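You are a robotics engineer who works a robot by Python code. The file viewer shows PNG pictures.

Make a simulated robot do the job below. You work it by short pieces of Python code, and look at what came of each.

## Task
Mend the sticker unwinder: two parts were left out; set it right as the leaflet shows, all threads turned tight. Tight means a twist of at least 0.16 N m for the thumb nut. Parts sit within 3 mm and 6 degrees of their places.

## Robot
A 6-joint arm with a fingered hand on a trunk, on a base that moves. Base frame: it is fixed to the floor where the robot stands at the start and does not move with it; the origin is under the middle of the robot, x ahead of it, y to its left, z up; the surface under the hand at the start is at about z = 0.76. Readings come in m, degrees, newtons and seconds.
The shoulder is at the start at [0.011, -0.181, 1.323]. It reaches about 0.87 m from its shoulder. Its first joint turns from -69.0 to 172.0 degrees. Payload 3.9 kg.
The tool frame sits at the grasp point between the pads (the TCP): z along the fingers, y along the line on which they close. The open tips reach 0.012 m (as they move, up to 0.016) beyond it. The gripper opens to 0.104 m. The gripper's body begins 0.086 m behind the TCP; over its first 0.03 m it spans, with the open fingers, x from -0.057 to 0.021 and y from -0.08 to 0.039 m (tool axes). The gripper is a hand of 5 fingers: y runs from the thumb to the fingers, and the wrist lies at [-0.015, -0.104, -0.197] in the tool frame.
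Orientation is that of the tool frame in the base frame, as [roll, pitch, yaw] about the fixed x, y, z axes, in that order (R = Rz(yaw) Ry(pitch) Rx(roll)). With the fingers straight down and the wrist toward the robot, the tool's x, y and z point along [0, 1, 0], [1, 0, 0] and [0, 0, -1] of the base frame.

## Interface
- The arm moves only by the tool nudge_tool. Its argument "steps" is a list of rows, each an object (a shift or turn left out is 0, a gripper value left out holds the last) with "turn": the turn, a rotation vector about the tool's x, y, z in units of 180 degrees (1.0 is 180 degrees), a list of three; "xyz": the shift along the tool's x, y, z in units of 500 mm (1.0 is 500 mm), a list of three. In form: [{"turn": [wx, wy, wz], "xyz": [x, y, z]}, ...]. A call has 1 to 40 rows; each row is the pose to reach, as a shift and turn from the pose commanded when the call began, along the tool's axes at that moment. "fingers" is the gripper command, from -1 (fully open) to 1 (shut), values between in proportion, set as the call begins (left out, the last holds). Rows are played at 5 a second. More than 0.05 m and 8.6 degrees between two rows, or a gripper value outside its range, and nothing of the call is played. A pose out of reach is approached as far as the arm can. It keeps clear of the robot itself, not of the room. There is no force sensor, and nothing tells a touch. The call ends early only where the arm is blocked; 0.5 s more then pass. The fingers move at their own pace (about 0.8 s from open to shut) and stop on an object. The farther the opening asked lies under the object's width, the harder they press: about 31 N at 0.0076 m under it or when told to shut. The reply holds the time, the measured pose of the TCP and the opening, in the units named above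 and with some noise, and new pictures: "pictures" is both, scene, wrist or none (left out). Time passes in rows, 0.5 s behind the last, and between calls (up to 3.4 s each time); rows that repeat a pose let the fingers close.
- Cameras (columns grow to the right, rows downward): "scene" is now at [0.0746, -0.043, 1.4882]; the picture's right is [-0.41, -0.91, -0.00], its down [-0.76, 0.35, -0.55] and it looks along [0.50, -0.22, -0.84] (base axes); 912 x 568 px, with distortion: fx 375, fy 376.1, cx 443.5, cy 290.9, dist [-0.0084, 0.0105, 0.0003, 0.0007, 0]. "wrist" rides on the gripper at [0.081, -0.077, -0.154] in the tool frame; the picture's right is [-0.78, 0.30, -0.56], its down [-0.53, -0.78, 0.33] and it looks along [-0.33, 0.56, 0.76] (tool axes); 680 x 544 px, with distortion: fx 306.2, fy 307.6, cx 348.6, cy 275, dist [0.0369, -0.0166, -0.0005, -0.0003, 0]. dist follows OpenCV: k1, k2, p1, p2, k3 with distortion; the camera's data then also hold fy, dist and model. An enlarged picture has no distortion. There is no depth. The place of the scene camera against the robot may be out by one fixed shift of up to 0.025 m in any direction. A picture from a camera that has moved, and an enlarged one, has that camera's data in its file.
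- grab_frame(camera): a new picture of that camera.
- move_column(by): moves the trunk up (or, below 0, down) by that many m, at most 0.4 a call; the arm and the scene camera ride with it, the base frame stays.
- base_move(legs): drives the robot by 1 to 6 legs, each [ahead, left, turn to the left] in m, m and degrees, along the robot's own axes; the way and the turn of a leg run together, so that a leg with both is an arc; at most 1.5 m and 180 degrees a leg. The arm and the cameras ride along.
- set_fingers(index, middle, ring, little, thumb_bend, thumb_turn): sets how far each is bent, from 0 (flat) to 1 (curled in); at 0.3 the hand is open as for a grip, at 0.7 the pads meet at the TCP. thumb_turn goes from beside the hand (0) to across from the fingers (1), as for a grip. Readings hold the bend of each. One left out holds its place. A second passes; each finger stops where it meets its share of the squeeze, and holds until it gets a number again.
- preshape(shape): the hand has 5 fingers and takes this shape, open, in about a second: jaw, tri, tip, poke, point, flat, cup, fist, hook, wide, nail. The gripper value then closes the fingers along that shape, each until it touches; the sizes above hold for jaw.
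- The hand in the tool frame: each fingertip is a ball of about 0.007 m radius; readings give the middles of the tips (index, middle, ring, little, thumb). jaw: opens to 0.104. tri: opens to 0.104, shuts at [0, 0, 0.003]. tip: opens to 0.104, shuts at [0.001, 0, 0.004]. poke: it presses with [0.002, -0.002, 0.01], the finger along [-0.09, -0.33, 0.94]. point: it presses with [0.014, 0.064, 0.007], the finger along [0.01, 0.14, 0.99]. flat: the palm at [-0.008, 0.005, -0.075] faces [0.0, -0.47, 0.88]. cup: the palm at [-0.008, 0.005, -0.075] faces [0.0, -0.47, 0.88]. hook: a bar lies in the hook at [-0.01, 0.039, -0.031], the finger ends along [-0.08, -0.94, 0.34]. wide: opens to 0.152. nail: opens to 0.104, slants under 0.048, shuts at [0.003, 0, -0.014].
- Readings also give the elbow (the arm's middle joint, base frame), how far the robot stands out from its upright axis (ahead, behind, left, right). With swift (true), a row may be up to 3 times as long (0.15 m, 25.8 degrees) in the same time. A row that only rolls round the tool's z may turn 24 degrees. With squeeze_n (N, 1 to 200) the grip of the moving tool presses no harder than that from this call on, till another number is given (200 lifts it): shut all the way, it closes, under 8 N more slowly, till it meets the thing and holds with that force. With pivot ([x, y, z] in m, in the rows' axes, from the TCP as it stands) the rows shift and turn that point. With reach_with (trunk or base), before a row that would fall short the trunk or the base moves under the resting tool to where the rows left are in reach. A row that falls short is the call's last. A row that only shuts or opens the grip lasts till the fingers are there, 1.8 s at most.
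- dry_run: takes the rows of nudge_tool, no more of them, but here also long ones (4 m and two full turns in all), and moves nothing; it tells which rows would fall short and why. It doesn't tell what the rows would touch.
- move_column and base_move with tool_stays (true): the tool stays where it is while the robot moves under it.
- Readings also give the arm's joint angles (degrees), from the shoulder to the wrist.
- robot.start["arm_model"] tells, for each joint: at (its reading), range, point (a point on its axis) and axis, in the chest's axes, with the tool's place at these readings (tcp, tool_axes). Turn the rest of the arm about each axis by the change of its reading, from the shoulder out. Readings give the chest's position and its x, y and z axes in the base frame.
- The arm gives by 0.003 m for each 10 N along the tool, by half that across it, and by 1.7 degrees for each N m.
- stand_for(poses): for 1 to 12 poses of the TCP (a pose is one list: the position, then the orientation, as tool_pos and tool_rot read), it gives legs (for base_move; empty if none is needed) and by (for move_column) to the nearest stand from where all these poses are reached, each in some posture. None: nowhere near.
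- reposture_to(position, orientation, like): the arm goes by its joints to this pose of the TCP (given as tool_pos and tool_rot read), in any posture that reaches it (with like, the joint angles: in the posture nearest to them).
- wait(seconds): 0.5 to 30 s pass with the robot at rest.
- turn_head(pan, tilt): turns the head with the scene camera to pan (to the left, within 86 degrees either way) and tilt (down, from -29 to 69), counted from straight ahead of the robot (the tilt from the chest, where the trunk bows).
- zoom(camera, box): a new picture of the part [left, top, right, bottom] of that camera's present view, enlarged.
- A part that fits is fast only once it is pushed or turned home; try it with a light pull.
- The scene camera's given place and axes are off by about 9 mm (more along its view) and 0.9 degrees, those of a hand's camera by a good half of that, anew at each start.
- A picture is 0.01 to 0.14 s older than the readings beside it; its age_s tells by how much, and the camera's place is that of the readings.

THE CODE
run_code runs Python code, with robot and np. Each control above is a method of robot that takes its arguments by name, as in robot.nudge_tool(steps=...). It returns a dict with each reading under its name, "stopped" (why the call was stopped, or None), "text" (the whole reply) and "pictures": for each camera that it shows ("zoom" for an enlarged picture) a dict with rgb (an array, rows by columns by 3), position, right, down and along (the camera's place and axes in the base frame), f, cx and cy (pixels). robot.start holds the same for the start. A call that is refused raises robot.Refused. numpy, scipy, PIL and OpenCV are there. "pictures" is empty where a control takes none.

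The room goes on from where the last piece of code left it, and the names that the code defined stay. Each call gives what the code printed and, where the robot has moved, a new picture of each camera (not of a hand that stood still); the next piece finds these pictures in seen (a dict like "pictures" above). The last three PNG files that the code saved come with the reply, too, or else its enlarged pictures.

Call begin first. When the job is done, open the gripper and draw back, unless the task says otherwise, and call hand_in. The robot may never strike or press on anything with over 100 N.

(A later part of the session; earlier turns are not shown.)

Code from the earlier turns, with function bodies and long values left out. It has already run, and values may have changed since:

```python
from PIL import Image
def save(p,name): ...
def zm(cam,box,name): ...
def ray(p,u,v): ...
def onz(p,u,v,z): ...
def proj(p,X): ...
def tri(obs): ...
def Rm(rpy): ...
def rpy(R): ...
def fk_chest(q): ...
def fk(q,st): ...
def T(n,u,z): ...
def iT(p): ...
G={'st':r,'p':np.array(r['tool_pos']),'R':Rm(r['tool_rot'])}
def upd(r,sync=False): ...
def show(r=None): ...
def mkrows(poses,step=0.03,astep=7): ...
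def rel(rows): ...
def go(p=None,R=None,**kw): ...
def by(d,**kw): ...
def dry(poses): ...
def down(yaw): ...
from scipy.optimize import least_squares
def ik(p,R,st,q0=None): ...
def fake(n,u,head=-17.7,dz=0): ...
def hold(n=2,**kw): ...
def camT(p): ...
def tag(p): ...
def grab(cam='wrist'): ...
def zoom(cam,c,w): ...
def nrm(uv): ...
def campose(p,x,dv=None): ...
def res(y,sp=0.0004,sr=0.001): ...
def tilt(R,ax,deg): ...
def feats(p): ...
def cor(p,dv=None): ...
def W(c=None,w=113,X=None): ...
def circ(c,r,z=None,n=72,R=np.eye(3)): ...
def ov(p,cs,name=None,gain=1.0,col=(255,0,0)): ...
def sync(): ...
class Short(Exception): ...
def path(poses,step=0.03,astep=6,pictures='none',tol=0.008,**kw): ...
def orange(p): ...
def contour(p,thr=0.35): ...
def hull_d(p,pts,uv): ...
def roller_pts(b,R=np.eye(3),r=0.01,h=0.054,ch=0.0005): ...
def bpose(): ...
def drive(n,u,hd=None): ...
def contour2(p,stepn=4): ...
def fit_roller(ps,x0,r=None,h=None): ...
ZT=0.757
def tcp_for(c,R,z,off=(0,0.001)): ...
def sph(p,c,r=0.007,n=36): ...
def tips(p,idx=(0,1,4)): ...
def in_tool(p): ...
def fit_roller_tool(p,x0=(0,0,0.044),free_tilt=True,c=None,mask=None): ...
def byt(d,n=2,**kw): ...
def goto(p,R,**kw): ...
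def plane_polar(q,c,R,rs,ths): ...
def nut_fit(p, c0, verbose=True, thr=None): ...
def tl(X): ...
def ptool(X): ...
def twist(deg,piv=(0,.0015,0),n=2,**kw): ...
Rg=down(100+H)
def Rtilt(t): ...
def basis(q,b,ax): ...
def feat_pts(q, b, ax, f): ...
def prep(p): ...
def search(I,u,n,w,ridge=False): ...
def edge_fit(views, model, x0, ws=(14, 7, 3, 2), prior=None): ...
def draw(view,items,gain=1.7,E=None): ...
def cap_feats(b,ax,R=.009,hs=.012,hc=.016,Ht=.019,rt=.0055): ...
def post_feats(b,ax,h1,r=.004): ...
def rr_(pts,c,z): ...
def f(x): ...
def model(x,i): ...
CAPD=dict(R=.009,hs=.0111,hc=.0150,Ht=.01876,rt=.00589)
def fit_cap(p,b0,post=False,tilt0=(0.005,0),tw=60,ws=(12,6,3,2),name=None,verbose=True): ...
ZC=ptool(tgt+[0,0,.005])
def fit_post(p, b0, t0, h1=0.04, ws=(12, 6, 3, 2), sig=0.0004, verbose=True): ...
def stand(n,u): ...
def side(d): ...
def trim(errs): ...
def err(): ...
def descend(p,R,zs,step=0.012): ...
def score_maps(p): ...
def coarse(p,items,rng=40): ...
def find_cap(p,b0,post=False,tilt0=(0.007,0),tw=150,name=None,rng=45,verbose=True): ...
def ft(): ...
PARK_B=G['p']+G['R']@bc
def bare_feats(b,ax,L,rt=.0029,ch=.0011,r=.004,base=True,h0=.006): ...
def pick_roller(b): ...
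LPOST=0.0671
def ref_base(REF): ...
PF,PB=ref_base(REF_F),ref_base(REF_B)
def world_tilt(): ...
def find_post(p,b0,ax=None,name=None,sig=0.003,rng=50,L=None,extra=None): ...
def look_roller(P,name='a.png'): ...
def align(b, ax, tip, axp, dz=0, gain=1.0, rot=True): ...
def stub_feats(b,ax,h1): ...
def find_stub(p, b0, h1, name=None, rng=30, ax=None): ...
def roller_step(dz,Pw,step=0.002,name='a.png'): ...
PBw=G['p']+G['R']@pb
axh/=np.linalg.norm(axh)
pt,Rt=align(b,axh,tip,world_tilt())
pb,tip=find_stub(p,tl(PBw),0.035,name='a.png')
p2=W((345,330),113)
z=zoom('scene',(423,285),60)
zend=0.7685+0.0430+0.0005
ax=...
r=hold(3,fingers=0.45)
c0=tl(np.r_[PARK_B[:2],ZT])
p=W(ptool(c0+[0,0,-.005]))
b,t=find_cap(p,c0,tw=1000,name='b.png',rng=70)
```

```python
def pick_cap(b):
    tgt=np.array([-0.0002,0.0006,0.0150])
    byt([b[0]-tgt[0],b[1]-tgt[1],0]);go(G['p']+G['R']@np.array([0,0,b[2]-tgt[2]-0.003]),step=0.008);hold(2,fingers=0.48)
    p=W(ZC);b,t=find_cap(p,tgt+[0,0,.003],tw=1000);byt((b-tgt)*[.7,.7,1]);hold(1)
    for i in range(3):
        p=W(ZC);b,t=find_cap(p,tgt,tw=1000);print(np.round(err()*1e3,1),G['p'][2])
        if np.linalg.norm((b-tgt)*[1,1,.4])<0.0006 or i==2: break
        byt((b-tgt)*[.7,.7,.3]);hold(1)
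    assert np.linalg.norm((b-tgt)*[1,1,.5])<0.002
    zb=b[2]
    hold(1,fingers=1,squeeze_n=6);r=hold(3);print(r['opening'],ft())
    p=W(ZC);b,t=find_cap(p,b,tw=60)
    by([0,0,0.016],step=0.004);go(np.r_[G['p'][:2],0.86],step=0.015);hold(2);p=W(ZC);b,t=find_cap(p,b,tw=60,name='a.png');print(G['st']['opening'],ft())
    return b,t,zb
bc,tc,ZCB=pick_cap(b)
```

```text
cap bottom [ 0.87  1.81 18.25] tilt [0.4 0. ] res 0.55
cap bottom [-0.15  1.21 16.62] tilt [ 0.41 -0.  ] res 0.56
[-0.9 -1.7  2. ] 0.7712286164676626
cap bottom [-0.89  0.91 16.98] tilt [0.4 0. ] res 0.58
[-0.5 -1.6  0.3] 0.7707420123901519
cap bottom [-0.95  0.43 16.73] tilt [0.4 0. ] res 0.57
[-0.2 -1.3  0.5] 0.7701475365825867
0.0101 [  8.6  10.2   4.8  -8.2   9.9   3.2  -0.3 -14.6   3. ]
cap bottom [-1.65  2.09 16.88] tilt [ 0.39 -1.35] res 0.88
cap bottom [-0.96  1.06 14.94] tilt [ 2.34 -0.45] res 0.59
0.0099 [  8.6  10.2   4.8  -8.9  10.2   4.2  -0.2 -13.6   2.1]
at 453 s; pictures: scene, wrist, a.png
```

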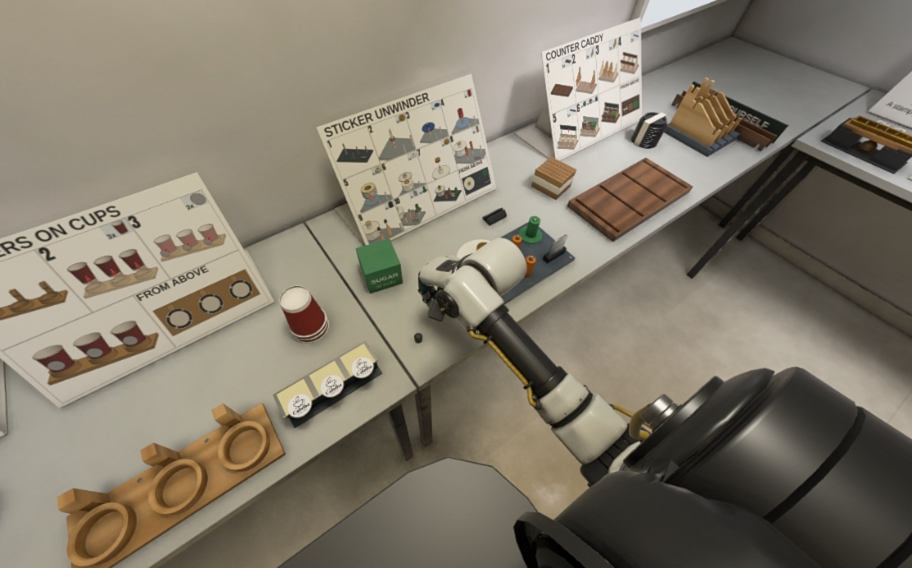

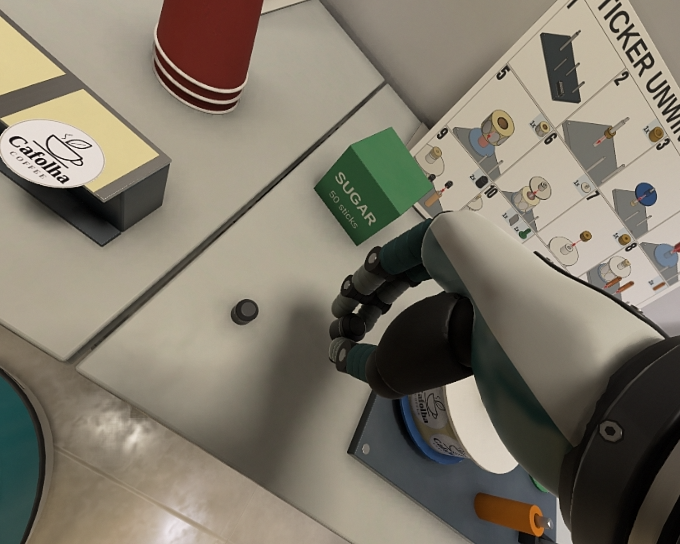

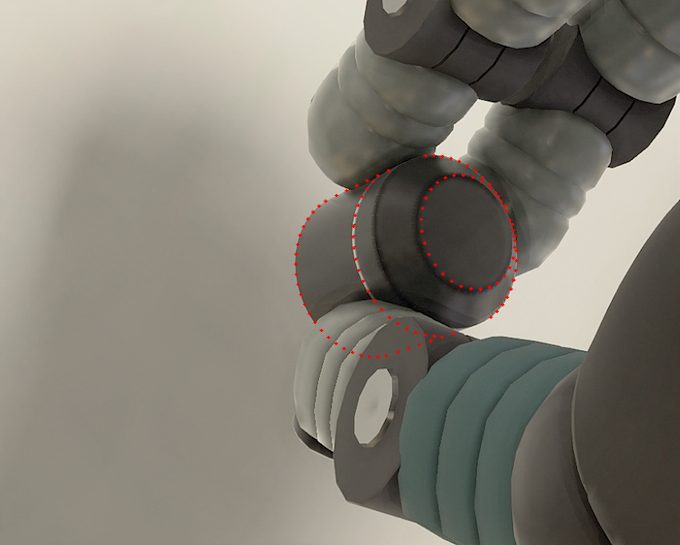

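```python
go(np.r_[G['p'][:2],0.94],step=0.02);hold(1)
stand(-0.015,0.56);print(iT(G['p']))
descend(tcp_for(PB,Rg,0.9,(-0.001,0.001)),Rg,[0.94,0.91,0.895,0.885],step=0.015);show()
def tip_feats(t,ax):
    b=t-ax*LPOST;return [(b,ax,('arc',.004,LPOST-.0011,-175,175,36),False),(b,ax,('side',.004,LPOST-.007,LPOST-.002,1,4),False),(b,ax,('side',.004,LPOST-.007,LPOST-.002,-1,4),False)]
def find_tip(p,t0,rng=30):
    q=in_tool(p);ax=world_tilt();t0=np.array(t0,float)
    d,sc=coarse(p,tip_feats(t0,ax),rng);t1=onz(q,*(proj(q,t0)+d),t0[2])
    x,e,E=edge_fit([p],lambda x,i:tip_feats(x,ax),t1,ws=(4,3,2),prior=lambda x:np.array([(x[2]-t0[2])/1e-5]))
    print('tip',np.round(x*1e3,2),'res',round(e,2));return x
def fit_cap_z(p,b0,t0,zfix,tw=60,verbose=True):
    q=in_tool(p);ax=Rtilt(t0)[:,2];b0=np.r_[b0[:2],zfix]
    d,sc=coarse(p,cap_feats(b0,ax,**CAPD),25);b1=onz(q,*(proj(q,b0)+d),zfix)
    def model(x,i):
        ax=Rtilt(x[3:5])[:,2];R=.009;b=x[:3]
        return [(b,ax,('arc',R,0,-85,35,20),False) if SGN>0 else (b,ax,('arc',R,0,-35,85,20),False),(b,ax,('arc',R,CAPD['hs'],-70,35,20) if SGN>0 else ('arc',R,CAPD['hs'],-35,70,20),True),(b,ax,('arc',R,CAPD['hc'],100,260,24),False),(b,ax,('arc',CAPD['rt'],CAPD['Ht'],-170,170,30),False)]
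    x,e,E=edge_fit([p],model,np.r_[b1,t0],ws=(4,3,2),prior=lambda x:np.r_[(x[3:5]-[0.007,0])*tw,(x[2]-zfix)/1e-5])
    if verbose: print('cap bottom',np.round(x[:3]*1e3,2),'tilt',np.round(np.degrees(x[3:5]),2),'res',round(e,2))
    return x[:3],x[3:5],model(x,0)
q=in_tool(p);u_,_=feat_pts(q,bc,np.array([0,0,-1.]),('arc',.009,0,-80,80,2));SGN=1 if u_[0,1]<u_[1,1] else -1;print(SGN)
def look_cap(P,bc,tc,zfix,name='a.png'):
    b0=tl(P);p=W(ptool([0,0,.045]),113)
    rb,rax=fit_roller_tool(p,b0);print('plate z by readings',round(b0[2]*1e3,1))
    zt=(b0[2]+rb[2]-0.0004)/2-LPOST
    tip=find_tip(p,np.r_[(rb+rax*LPOST)[:2],zt])
    p2=W(ZC);find_cap(p2,bc,tw=60);bc,tc,fs=fit_cap_z(p2,bc,tc,zfix)
    Image.fromarray(np.hstack([draw(p,tip_feats(tip,world_tilt()),1.3),draw(p2,fs)])).save(name)
    return tip,bc,tc
tip,bc,tc=look_cap(PB,bc,tc,0.015)
```

```text
None [-0.0134  0.5641  0.5   ]
[0.4053 0.2705 0.9402]
errs [[1.5, -1.1, -2.3], [-1.3, -1.1, -0.9], [0.2, -0.6, -1.3], [-0.9, -0.9, -1.6]]
t 463.0 pos [0.5205, 0.1067, 0.8834] rot [-179.9, -0.3, 82.0] open 0.01 err mm [-0.2 -0.  -0.3] q [6.3, 19.0, 0.0, 103.5, 23.1, -72.0, -4.7]
1
bottom [  1.92   0.91 116.28] top [ 2.25  1.12 60.28] tilt [ 0.22 -0.34] res 0.29
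plate z by readings 115.3
tip [ 1.56  1.25 48.5 ] res 0.51
cap bottom [-1.62  1.54 14.85] tilt [-0.33 -1.8 ] res 0.51
cap bottom [-1.69  1.62 15.  ] tilt [-0.33 -1.72] res 0.4
at 463 s; pictures: scene, wrist, a.png
```

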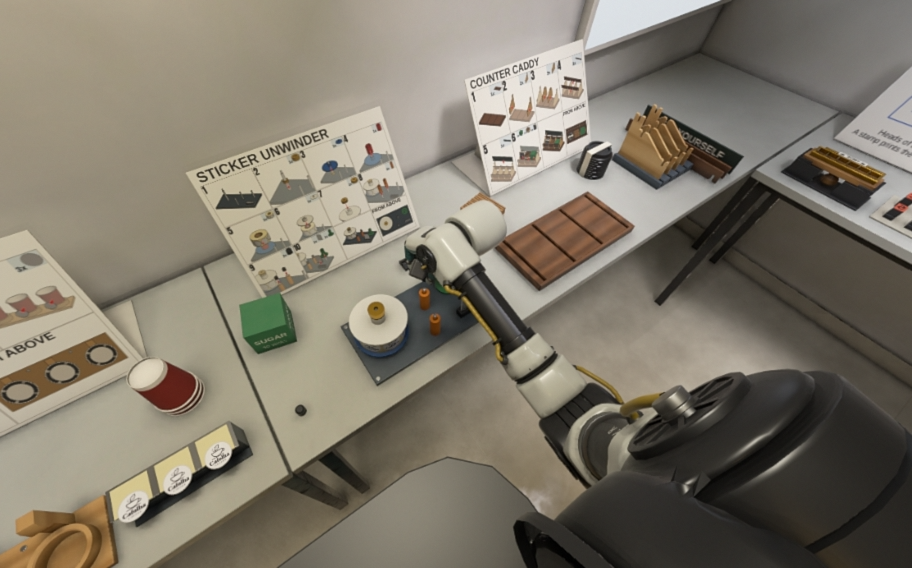

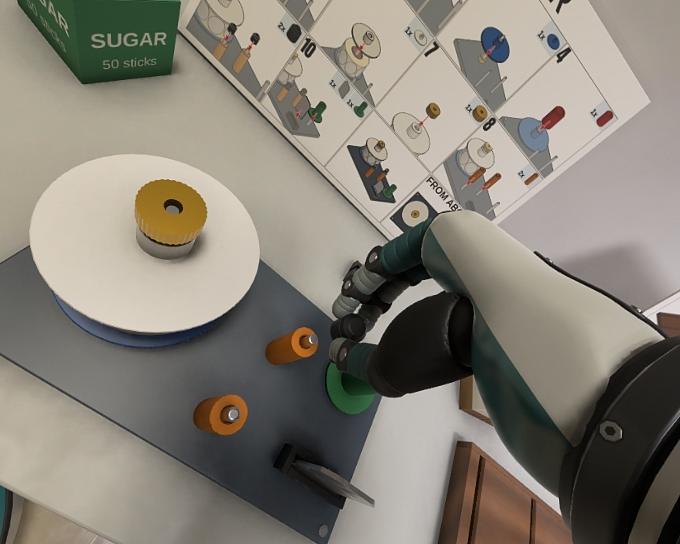

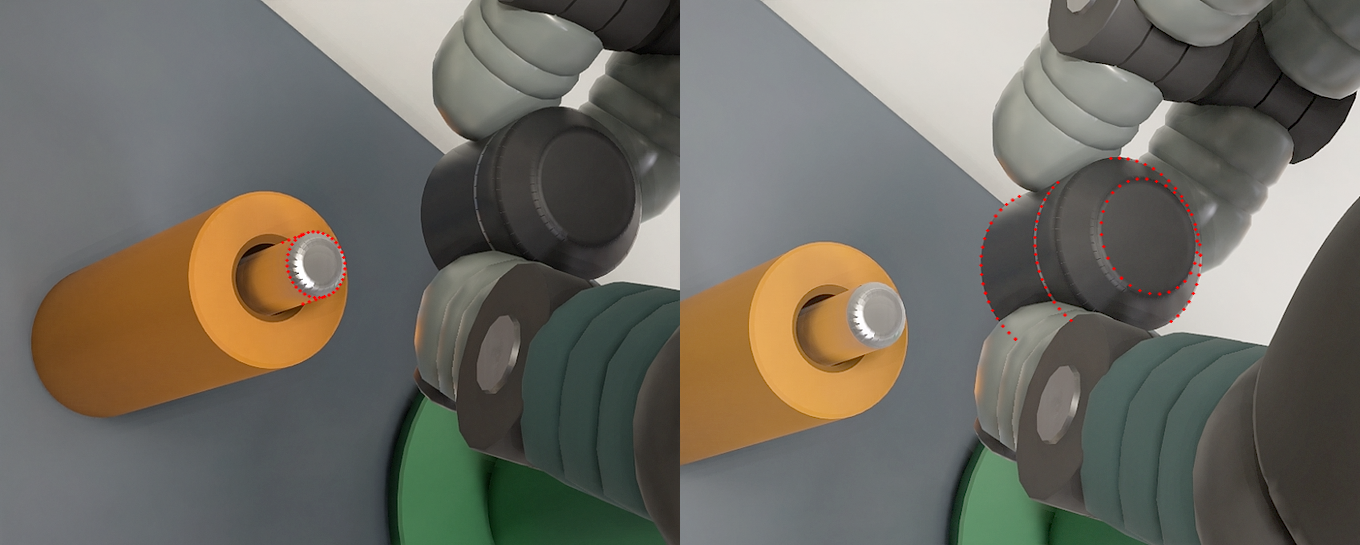

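```python
def cap_ax(t): return Rtilt(t)[:,2]
PBw=G['p']+G['R']@(tip-world_tilt()*LPOST)
axh=(cap_ax(tc)+world_tilt())/2;axh/=np.linalg.norm(axh)
pt,Rt=align(bc,axh,tip,world_tilt(),dz=tip[2]-bc[2]-0.021);goto(pt,Rt,step=0.005)
tip,bc,tc=look_cap(PBw,bc,tc,0.015);print(world_tilt(),cap_ax(tc))
z=zoom('scene',(424,288),60);save(z,'b.png')
```

```text
bottom [ -3.87   2.09 105.07] top [-2.87  2.32 49.08] tilt [ 0.23 -1.02] res 0.33
plate z by readings 103.1
tip [-3.16  2.33 36.78] res 0.47
cap bottom [-1.65  1.59 14.95] tilt [-0.29 -1.72] res 0.76
cap bottom [-1.66  1.67 15.  ] tilt [-0.48 -1.64] res 0.46
[ 0.015   0.0001 -0.9999] [ 0.0287 -0.0083 -0.9996]
at 465 s; pictures: scene, wrist, a.png, b.png
```

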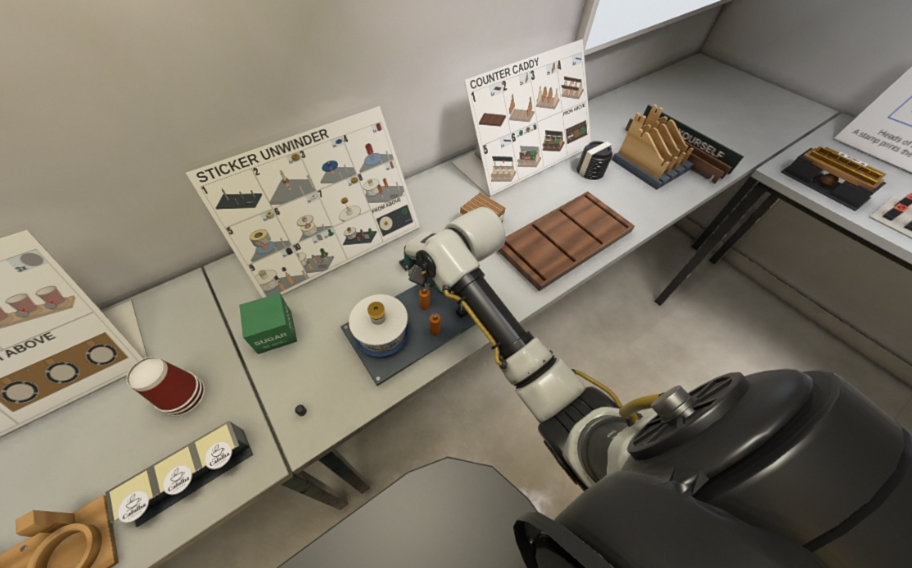

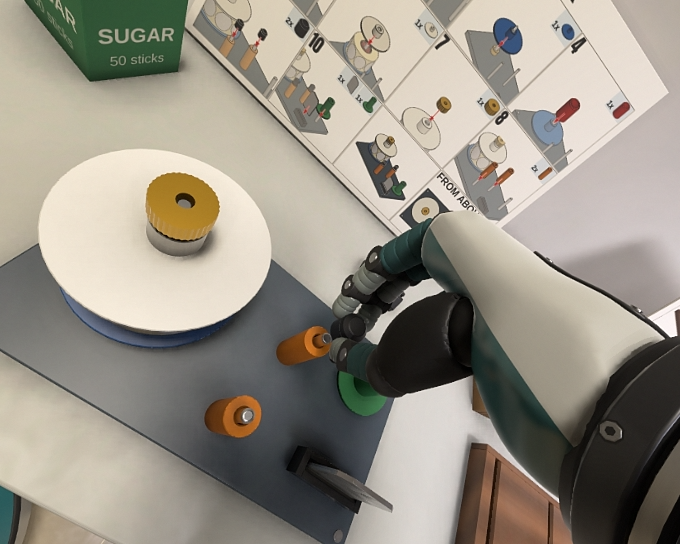

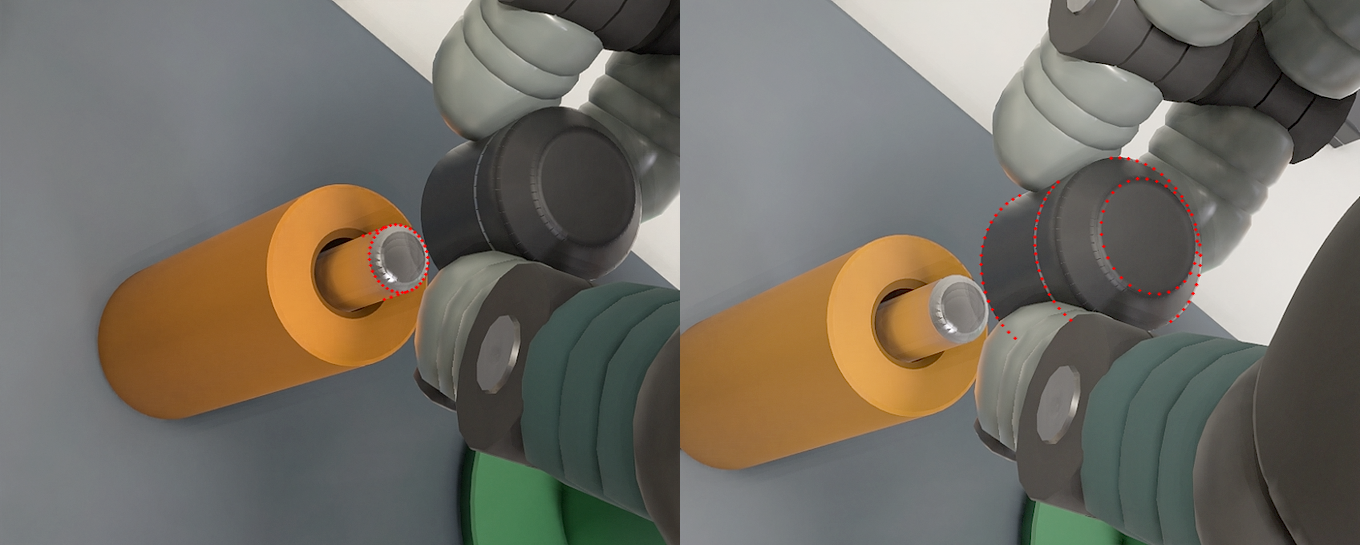

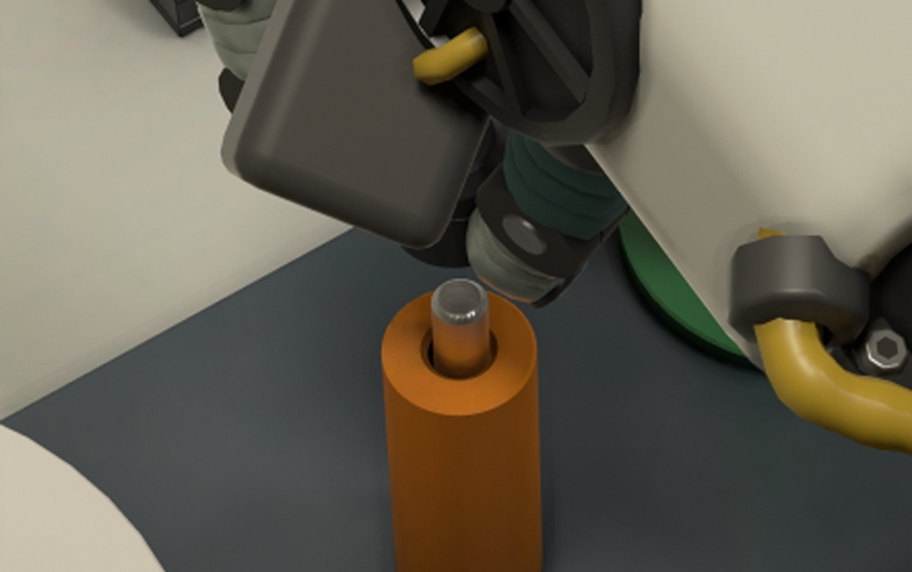

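```python
def roller_fixed(p,b0,zsig=1e-5):
    q=in_tool(p);c=contour2(p);ax=world_tilt();e1=np.cross([0,1.,0],ax);e1/=np.linalg.norm(e1);Rr=np.stack([e1,np.cross(ax,e1),ax],1)
    # keep only the lower body of the roller (never hidden)
    u0=proj(q,b0);u1=proj(q,b0+ax*.056);dd=(u1-u0)/np.linalg.norm(u1-u0);c=c[(c-u0)@dd<0.62*np.linalg.norm(u1-u0)]
    f=lambda x:np.r_[hull_d(q,roller_pts(x,Rr,r=.011,h=.056),c),(x[2]-b0[2])/zsig]
    o=least_squares(f,b0,x_scale=1e-3,loss='soft_l1');o=least_squares(f,o.x,x_scale=1e-3,loss='cauchy',f_scale=0.7);return o.x
def approach_cap(tip,bc,gap=0.003,gain=0.8):
    p=W(ptool([0,0,.045]),113);rb=roller_fixed(p,tip-world_tilt()*LPOST);off=tip-rb
    pt,Rt=align(bc,world_tilt(),tip,world_tilt(),dz=tip[2]-bc[2]-gap,gain=gain,rot=False)
    rbw=G['p']+G['R']@rb
    goto(pt,Rt,step=0.004);return rbw,off
def look2(rbw,off,bc,tc,zfix,name='a.png'):
    p=W(ptool([0,0,.030]),113);rb=roller_fixed(p,tl(rbw));rb2=roller_fixed(p,tl(rbw),zsig=1);tip=rb+off
    bc,tc,fs=fit_cap_z(p,bc,tc,zfix);print('tip',np.round(tip*1e3,2),'free z diff',round((rb2[2]-rb[2])*1e3,2),'err',np.round(err()*1e3,1))
    Image.fromarray(draw(p,fs+tip_feats(tip,world_tilt()),1.5)).save(name);return tip,bc,tc
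rbw,off=approach_cap(tip,bc)
tip,bc,tc=look2(rbw,off,bc,tc,0.015)
z=zoom('scene',(424,288),60);save(z,'b.png')
```

```text
cap bottom [-1.68  1.67 15.  ] tilt [-0.44 -1.55] res 0.54
tip [-1.41  1.91 18.  ] free z diff 0.56 err [-0.3 -0.7 -0.6]
at 466 s; pictures: scene, wrist, a.png, b.png
```

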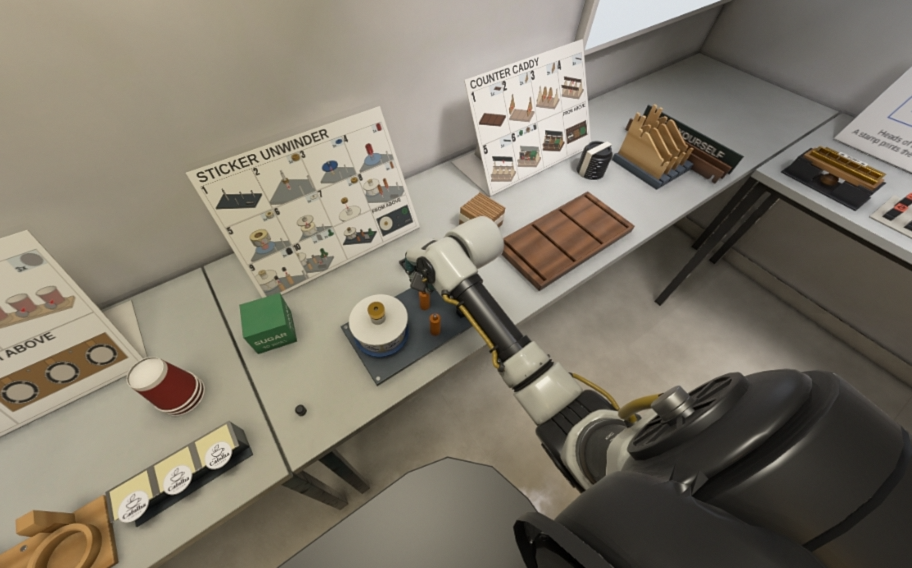

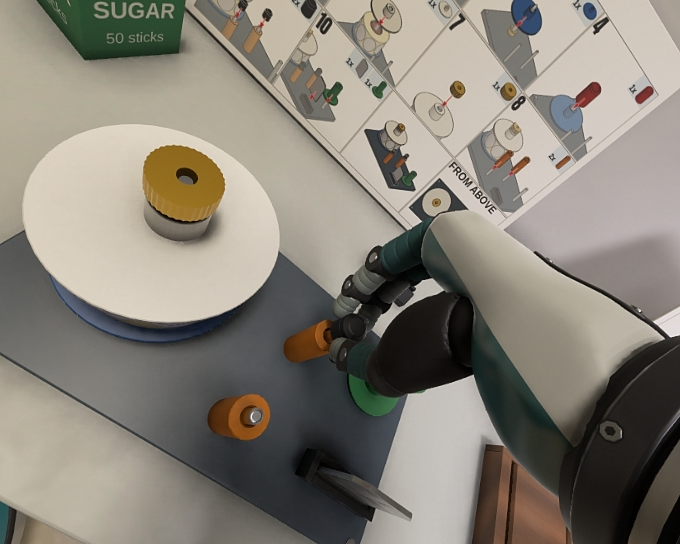

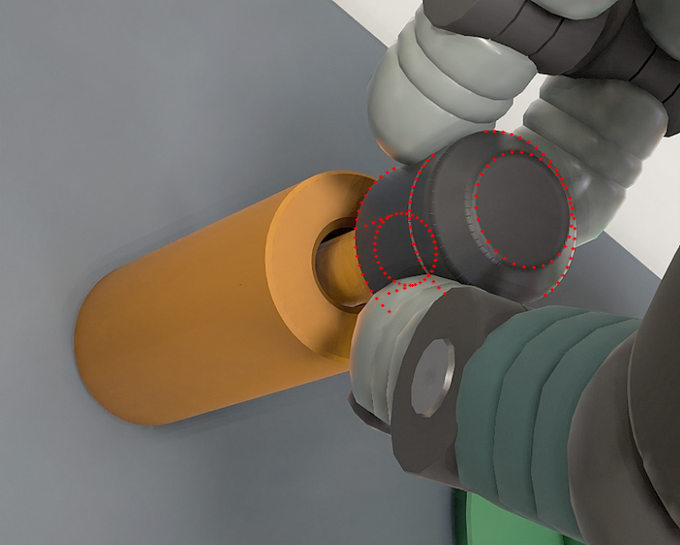

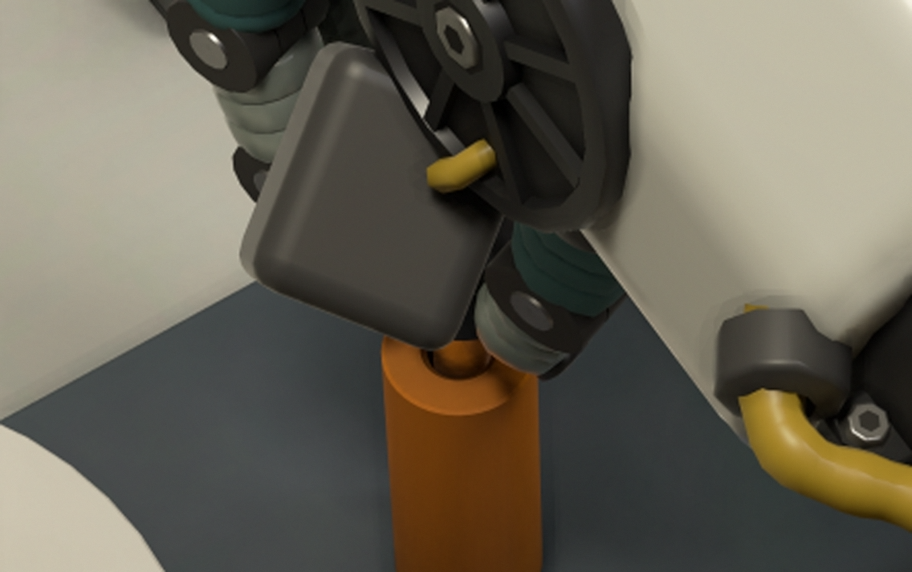

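```python
for i in range(5):
    by([0,0,-0.002]);hold(1);print(round(G['p'][2],4),G['st']['opening'])
    tip,b2,t2=look2(rbw,off,bc,tc,0.015)
    if np.linalg.norm(b2-bc)>0.0015 or np.abs(np.degrees(t2)).max()>6 or err()[2]>0.0025: print('resist');break
```

```text
0.8505 0.0076
cap bottom [-1.33  1.6  15.  ] tilt [ 0.34 -3.74] res 0.46
tip [-1.81  1.71 16.  ] free z diff 1.46 err [-0.6  0.6 -1.2]
0.8485 0.008
cap bottom [-1.06  1.2  15.  ] tilt [ 0.96 -2.28] res 0.48
tip [-2.24  2.01 14.  ] free z diff 0.96 err [-1.1  0.6  0.9]
0.8465 0.008
cap bottom [-1.18  0.82 15.  ] tilt [ 1.64 -1.25] res 0.59
tip [-1.94  1.37 12.  ] free z diff 1.78 err [-0.8  0.7  0.4]
0.8445 0.008
cap bottom [-1.17  0.91 15.  ] tilt [ 1.42 -0.86] res 0.66
tip [-1.82  1.72 10.  ] free z diff 1.58 err [-0.7  0.5 -0.1]
0.8425 0.008
cap bottom [-1.38  1.07 15.  ] tilt [ 1.26 -1.53] res 0.66
tip [-1.88  1.63  8.  ] free z diff 2.19 err [-0.3  1.3  0.8]
at 471 s; pictures: scene, wrist, a.png
```

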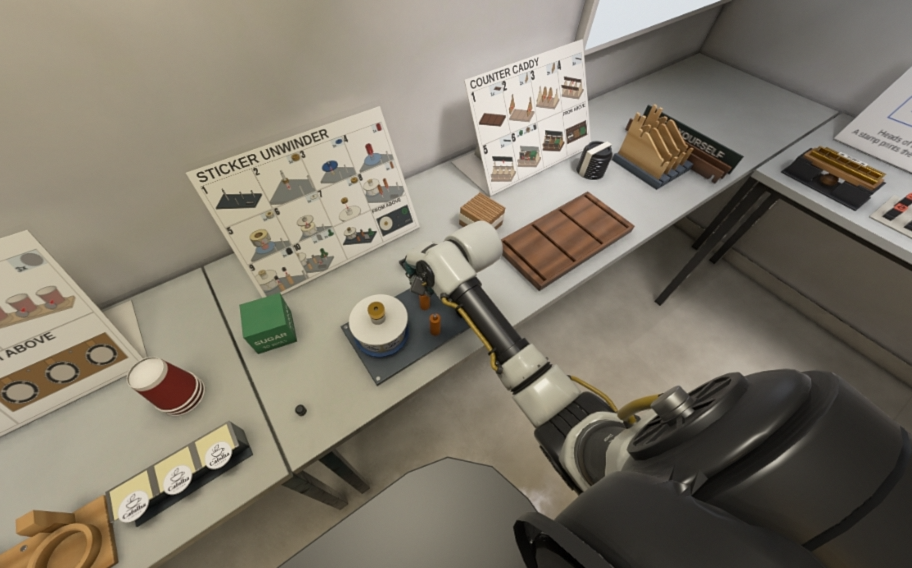

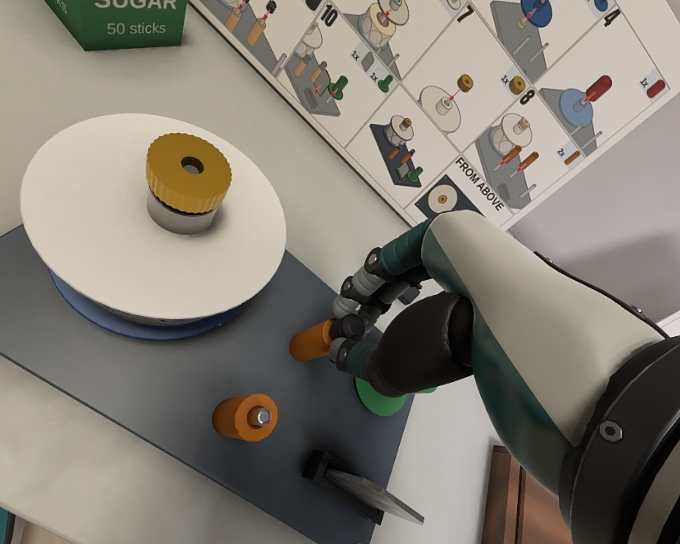

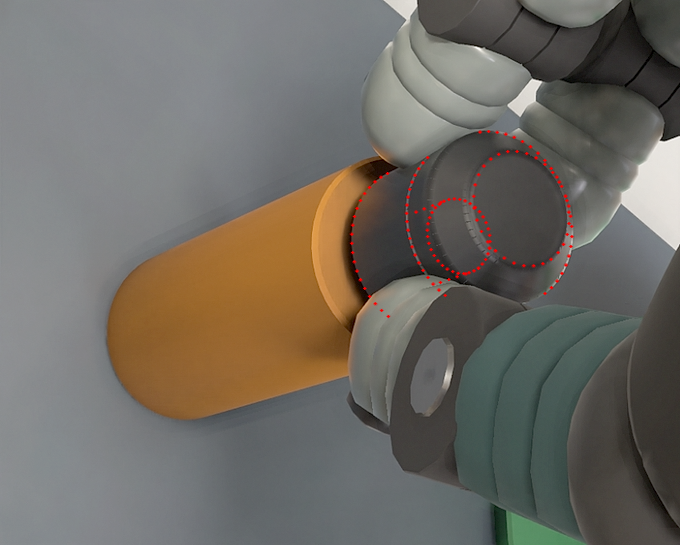

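```python
for i in range(3):
    by([0,0,-0.0018]);hold(1);print(round(G['p'][2],4),G['st']['opening'])
    tip,b2,t2=look2(rbw,off,bc,tc,0.015)
hold(2,fingers=1,squeeze_n=3);r=hold(3,fingers=0.45);by([0,0,0.004]);hold(2,fingers=0.3)
def cap_height(Pw,name='b.png',zc=None):
    b0=tl(Pw);p=W(ptool(b0+[0,0,-.045]),113);rb=roller_fixed(p,b0,zsig=1)
    ax=world_tilt();t0=np.array([ax[1],-ax[0]]);b,t=find_cap(p,rb+ax*.057,tilt0=t0,tw=300,name=name,rng=45)
    # height along the roller's axis, from the image alone
    q=in_tool(p);o,d=ray(q,*proj(q,b));A=np.stack([ax,-d],1);s=np.linalg.lstsq(A,o-rb,rcond=None)[0]
    print('roller bottom',np.round(rb*1e3,2),'cap bottom above plate',round(s[0]*1e3,2),'/',round((rb[2]-b[2])*1e3,2));return b,t,rb
b,t,rb=cap_height(rbw)
```

```text
0.8407 0.0081
cap bottom [-1.37  0.9  15.  ] tilt [ 1.28 -1.42] res 0.6
tip [-1.64  1.16  6.2 ] free z diff 2.83 err [-0.3  2.9  1.4]
0.8389 0.008
cap bottom [-1.24  0.41 15.  ] tilt [ 2.65 -0.61] res 0.89
tip [-1.68  1.11  4.4 ] free z diff 3.4 err [-0.4  0.8  2. ]
0.8371 0.0084
cap bottom [-1.43  0.56 15.  ] tilt [1.89 0.07] res 0.69
tip [-1.28  0.23  2.6 ] free z diff 4.68 err [0.3 1.6 3.5]
cap bottom [-1.53  1.27 17.62] tilt [1.04 0.13] res 0.75
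roller bottom [-2.25  1.1  74.94] cap bottom above plate 57.64 / 57.32
at 477 s; pictures: scene, wrist, a.png, b.png
```

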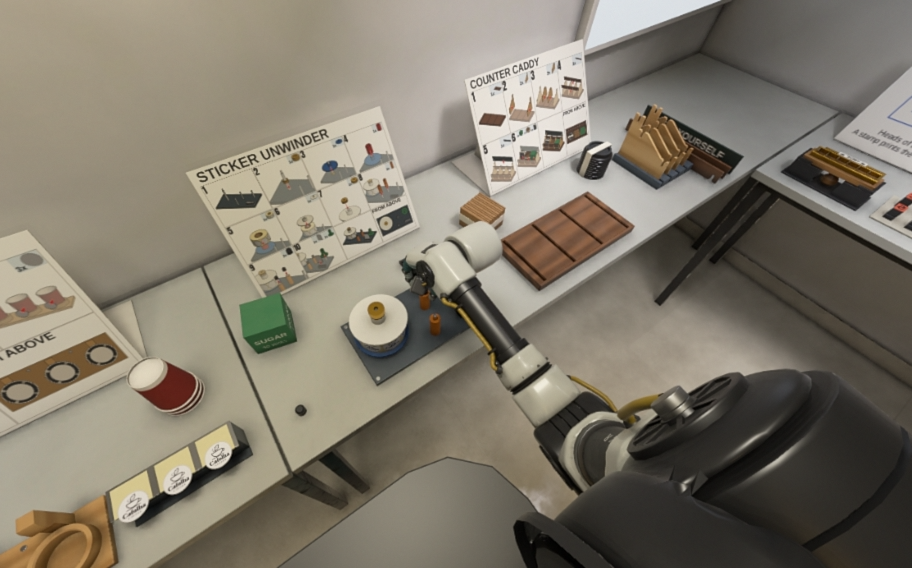

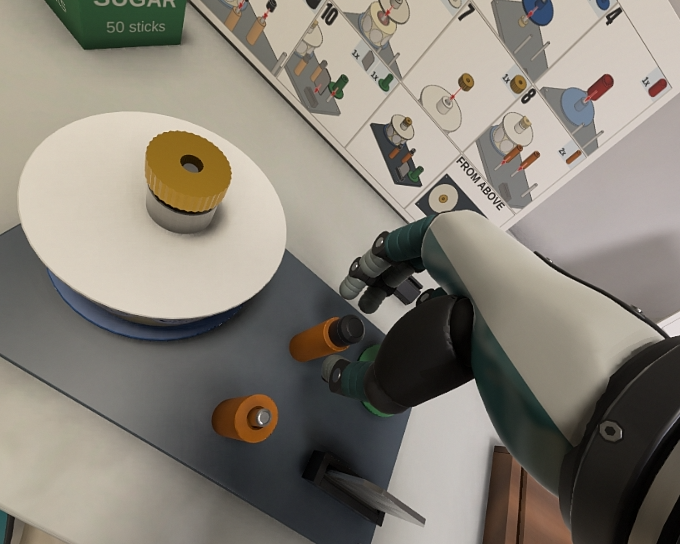

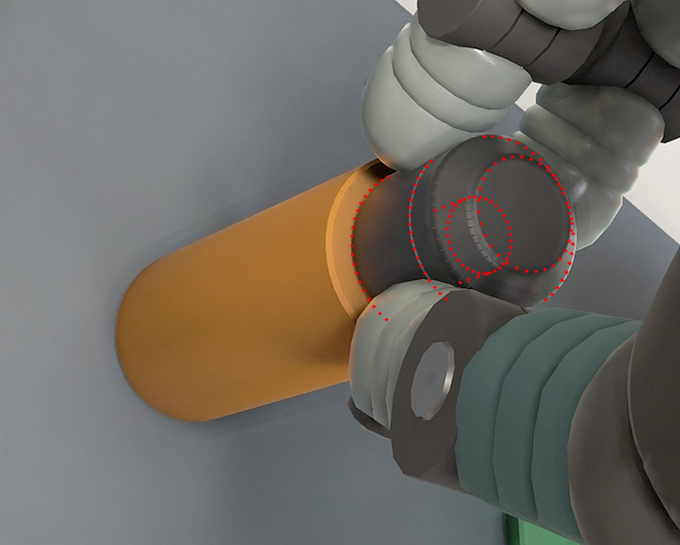

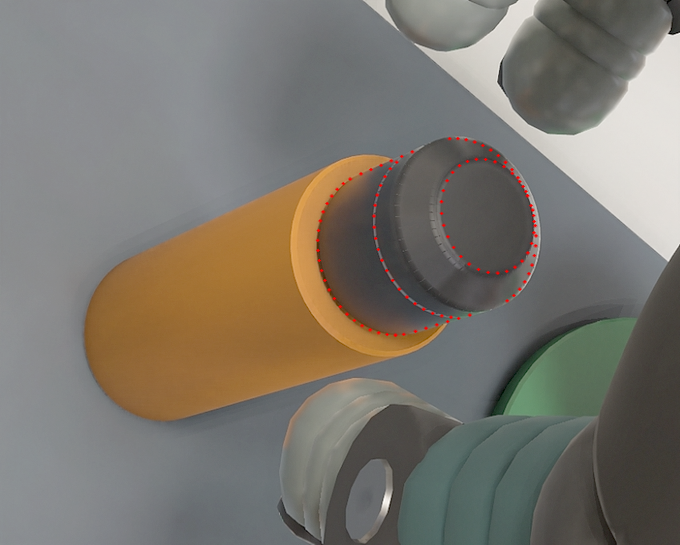

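```python
CAPBw=G['p']+G['R']@(b+world_tilt()*CAPD['Ht']);print(iT(CAPBw))
by([0,0,0.03],step=0.008);goto(np.r_[G['p'][:2],0.91],Rg,step=0.015)
r=robot.preshape(shape='poke');G['st']=r;print(r['text'])
p=W((345,320),170);ov(p,tips(p,(0,1,2,3,4)),'a.png',gain=1.4)
```

```text
[0.4652 0.261  0.8422]
t: 481.2
tool_pos: [0.5213, 0.1095, 0.9112]
tool_rot: [-179.9, -0.5, 82.0]
opening: 0.0
shape: poke
bend: [0.7, 0.92, 0.93, 0.93, 1.0, 0.95]
fingertips: [[0.0022, 0.0045, 0.0033], [-0.0095, -0.0034, -0.0462], [-0.0266, -0.0065, -0.0516], [-0.0376, -0.009, -0.0568], [0.0097, 0.0003, -0.0381]]
joint angles: [7.1, 20.1, 0.0, 107.6, 23.9, -76.5, -2.5]
elbow: [0.1468, 0.234, 1.0183]
trunk travel left (down, up): [-0.425, 0.032]
robot x, y, heading: [0.1587, 0.5415, -17.2]
stands out: [0.52, 0.324, 0.284, 0.378]
chest position: [0.1282, 0.5449, 1.3233]
chest axes: [[0.955, -0.2966, -0.0039], [0.2967, 0.955, 0.0028], [0.0029, -0.0038, 1.0]]
head pan, tilt: [-35.0, 55.0]
at 481 s; pictures: scene, wrist, a.png
```

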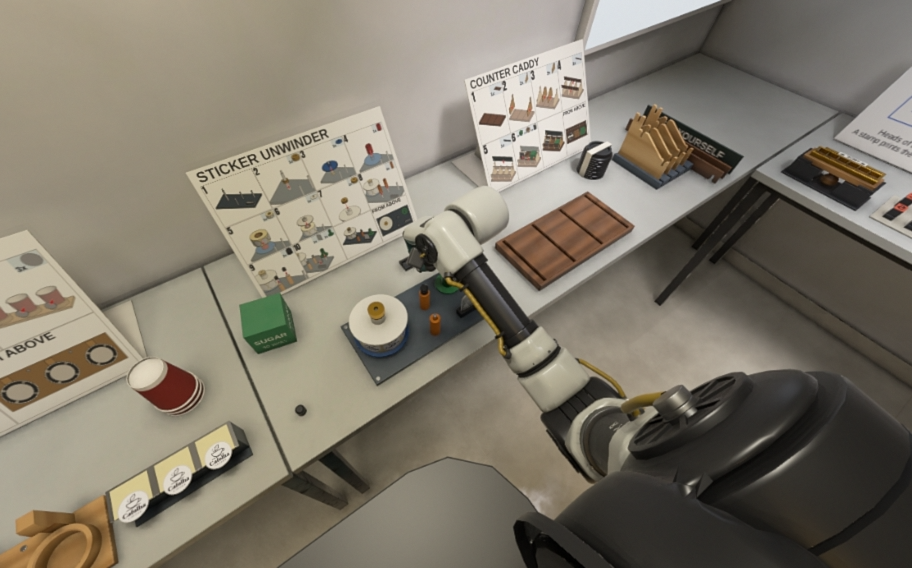

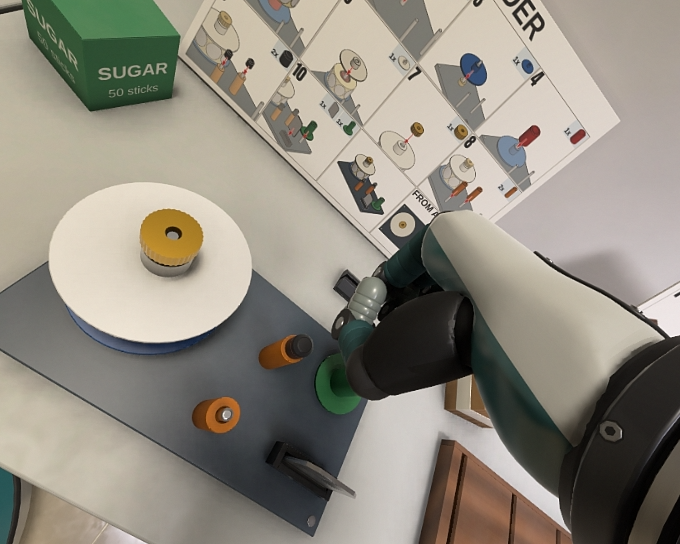

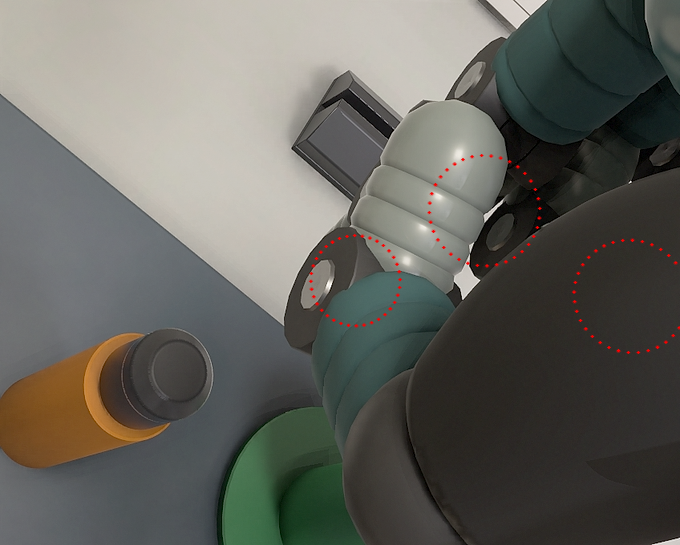

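```python
def press(capw,over=0.0075):
    pk=np.array([0.002,0.003,0.0103])
    goto(capw+[0,0,0.035]-Rg@pk,Rg,step=0.01)
    b0=tl(capw-[0,0,.0750]);p=W(ptool(b0+[0,0,-.045]),113);rb=roller_fixed(p,b0,zsig=1);ax=world_tilt()
    b,t=find_cap(p,rb+ax*.057,tilt0=np.array([ax[1],-ax[0]]),tw=300,name='a.png')
    h0=(rb[2]-b[2]);capw=G['p']+G['R']@(np.r_[b[:2],rb[2]-.057]+ax*CAPD['Ht']);rbw=G['p']+G['R']@rb
    print('cap top',iT(capw),'h',h0)
    goto(capw+[0,0,0.004]-Rg@pk,Rg,step=0.006);zc=G['p'][2]-0.004
    while G['p'][2]>zc-over+1e-4:
        by([0,0,-0.0015]);hold(1);p=W(ptool([0,0,.05]),113);b0=tl(rbw);r_=roller_fixed(p,b0,zsig=1)
        print('over',round((zc-G['p'][2])*1e3,1),'err',np.round(err()*1e3,1),'seen give',np.round((r_-b0)*1e3,1),'finger',np.array(G['st']['fingertips'][0])*1e3)
    save(p,'b.png');hold(2)
    goto(capw+[0,0,0.035]-Rg@pk,Rg,step=0.006)
    b,t,rb=cap_height(rbw,'c.png');return capw,rbw
CAPBw,RBw=press(CAPBw)
```

```text
cap bottom [ 1.95  3.68 63.5 ] tilt [0.71 0.03] res 0.31
cap top [0.466  0.2611 0.8418] h 0.057903251636310785
over -2.5 err [ 0.7 -0.5  1.6] seen give [-0.3 -0.9  2.6] finger [ 2.6 -0.7  2.4]
over -1.0 err [ 0.8 -0.4  3.6] seen give [-0.2 -1.1  4.5] finger [1.8 0.7 2.4]
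over 0.5 err [ 0.8 -0.4  4.7] seen give [ 0.2 -1.5  5.3] finger [ 2.7 -1.5  4.1]
over 2.0 err [0.1 1.3 7.4] seen give [ 0.2 -2.4  7.3] finger [ 2.7 -1.5  4.1]
STOPPED/SHORT None 0.0089 0.5 t: 490.5
tool_pos: [0.5199, 0.107, 0.8574]
tool_rot: [179.6, -0.1, 82.1]
opening: 0.0
shape: poke
bend: [0.71, 0.93, 0.95, 0.96, 1.0, 1.0]
fingertips: [[0.0027, -0.0015, 0.0041], [-0.008, -0.0041, -0.0467], [-0.0247, -0.0068, -0.0551], [-0.0373, -0.01, -0.0612], [0.0066, -0.0036, -0.0409]]
joint angles: [5.6, 17.8, 0.0, 99.3, 22.7, -67.1, -6.7]
elbow: [0.1378, 0.2499, 1.0144]
joints allow a turn about the tool's z of: [180.0, -120.0]
trunk travel left (down, up): [-0.425, 0.032]
robot x, y, heading: [0.1587, 0.5415, -17.2]
stands out: [0.52, 0.324, 0.284, 0.377]
chest position: [0.1262, 0.5482, 1.3226]
chest axes: [[0.955, -0.2967, -0.0018], [0.2967, 0.955, 0.0018], [0.0012, -0.0022, 1.0]]
head pan, tilt: [-35.0, 55.0]
Traceback (most recent call last):
  File "code84", line 10, in press
    by([0,0,-0.0015]);hold(1);p=W(ptool([0,0,.05]),113);b0=tl(rbw);r_=roller_fixed(p,b0,zsig=1)
    ~~^^^^^^^^^^^^^^^
  File "code7", line 41, in by
    def by(d,**kw): return go(G['p']+np.array(d,float),**kw)
                           ~~^^^^^^^^^^^^^^^^^^^^^^^^^^^^^^^
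  File "code7", line 40, in go
    return path([(G['p'] if p is None else p,G['R'] if R is None else R)],**kw)
  File "code21", line 17, in path
    print('STOPPED/SHORT',r.get('stopped'),round(e,4),round(ea,1),r['text']);sync();raise Short()
                                                                                    ^^^^^^^^^^^^^
Short
at 491 s; pictures: scene, wrist, a.png
```

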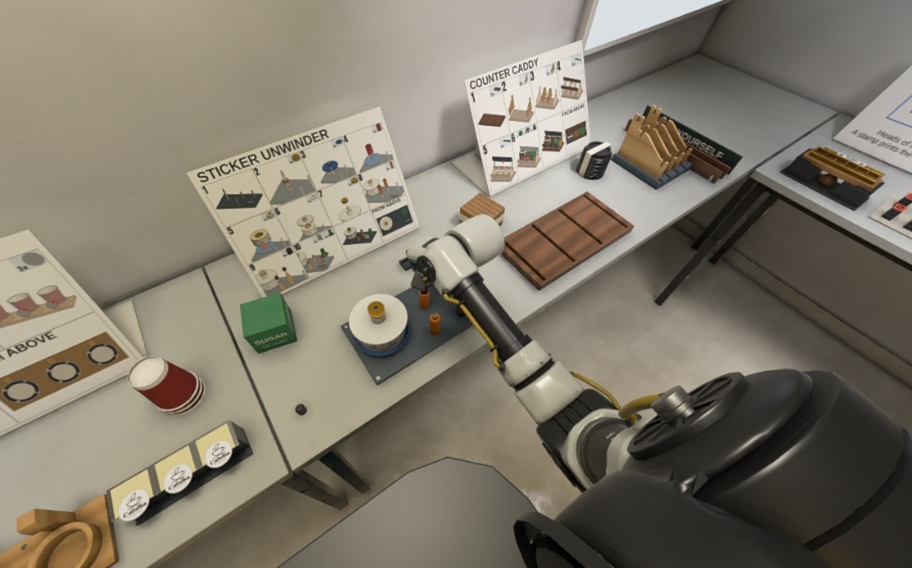

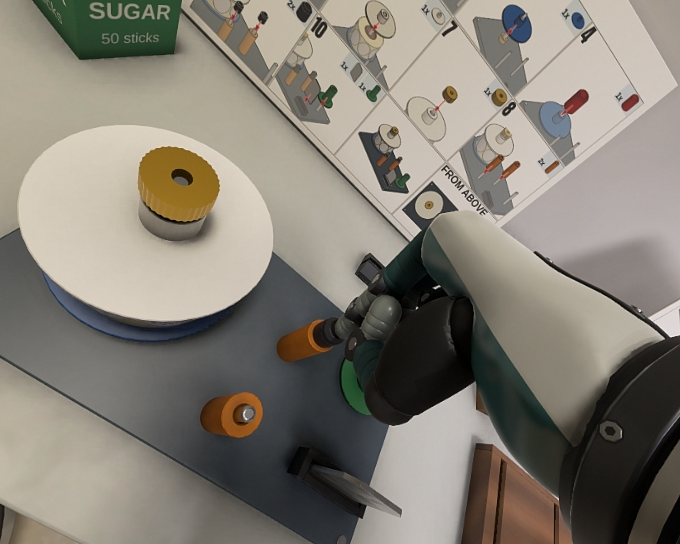

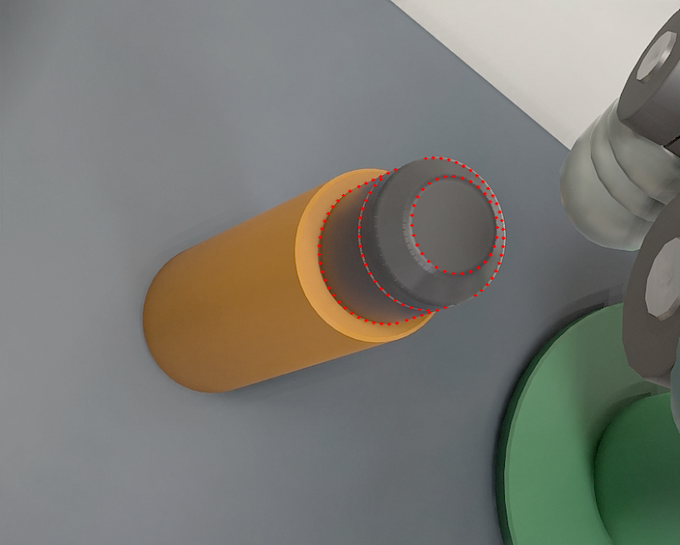

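```python
G['p']=G['p']-np.array([0,0,0.0088]);G['R']=Rg
go(G['p']+[0,0,0.04],step=0.005);hold(2);show();trim([err()])
RBw=np.r_[CAPBw[:2],0.7675]
b,t,rb=cap_height(RBw,'a.png');print(iT(G['p']+G['R']@rb))
```

```text
t 493.0 pos [0.5208, 0.1059, 0.8885] rot [-179.9, -0.3, 82.1] open 0.0 err mm [ 0.9 -1.1 -0.1] q [6.3, 19.4, 0.0, 104.5, 23.3, -72.8, -4.2]
cap bottom [ 2.05  2.1  64.97] tilt [0.69 0.21] res 0.39
roller bottom [  2.1    2.03 122.62] cap bottom above plate 57.35 / 57.65
[0.4656 0.2616 0.7659]
at 493 s; pictures: scene, wrist, a.png
```

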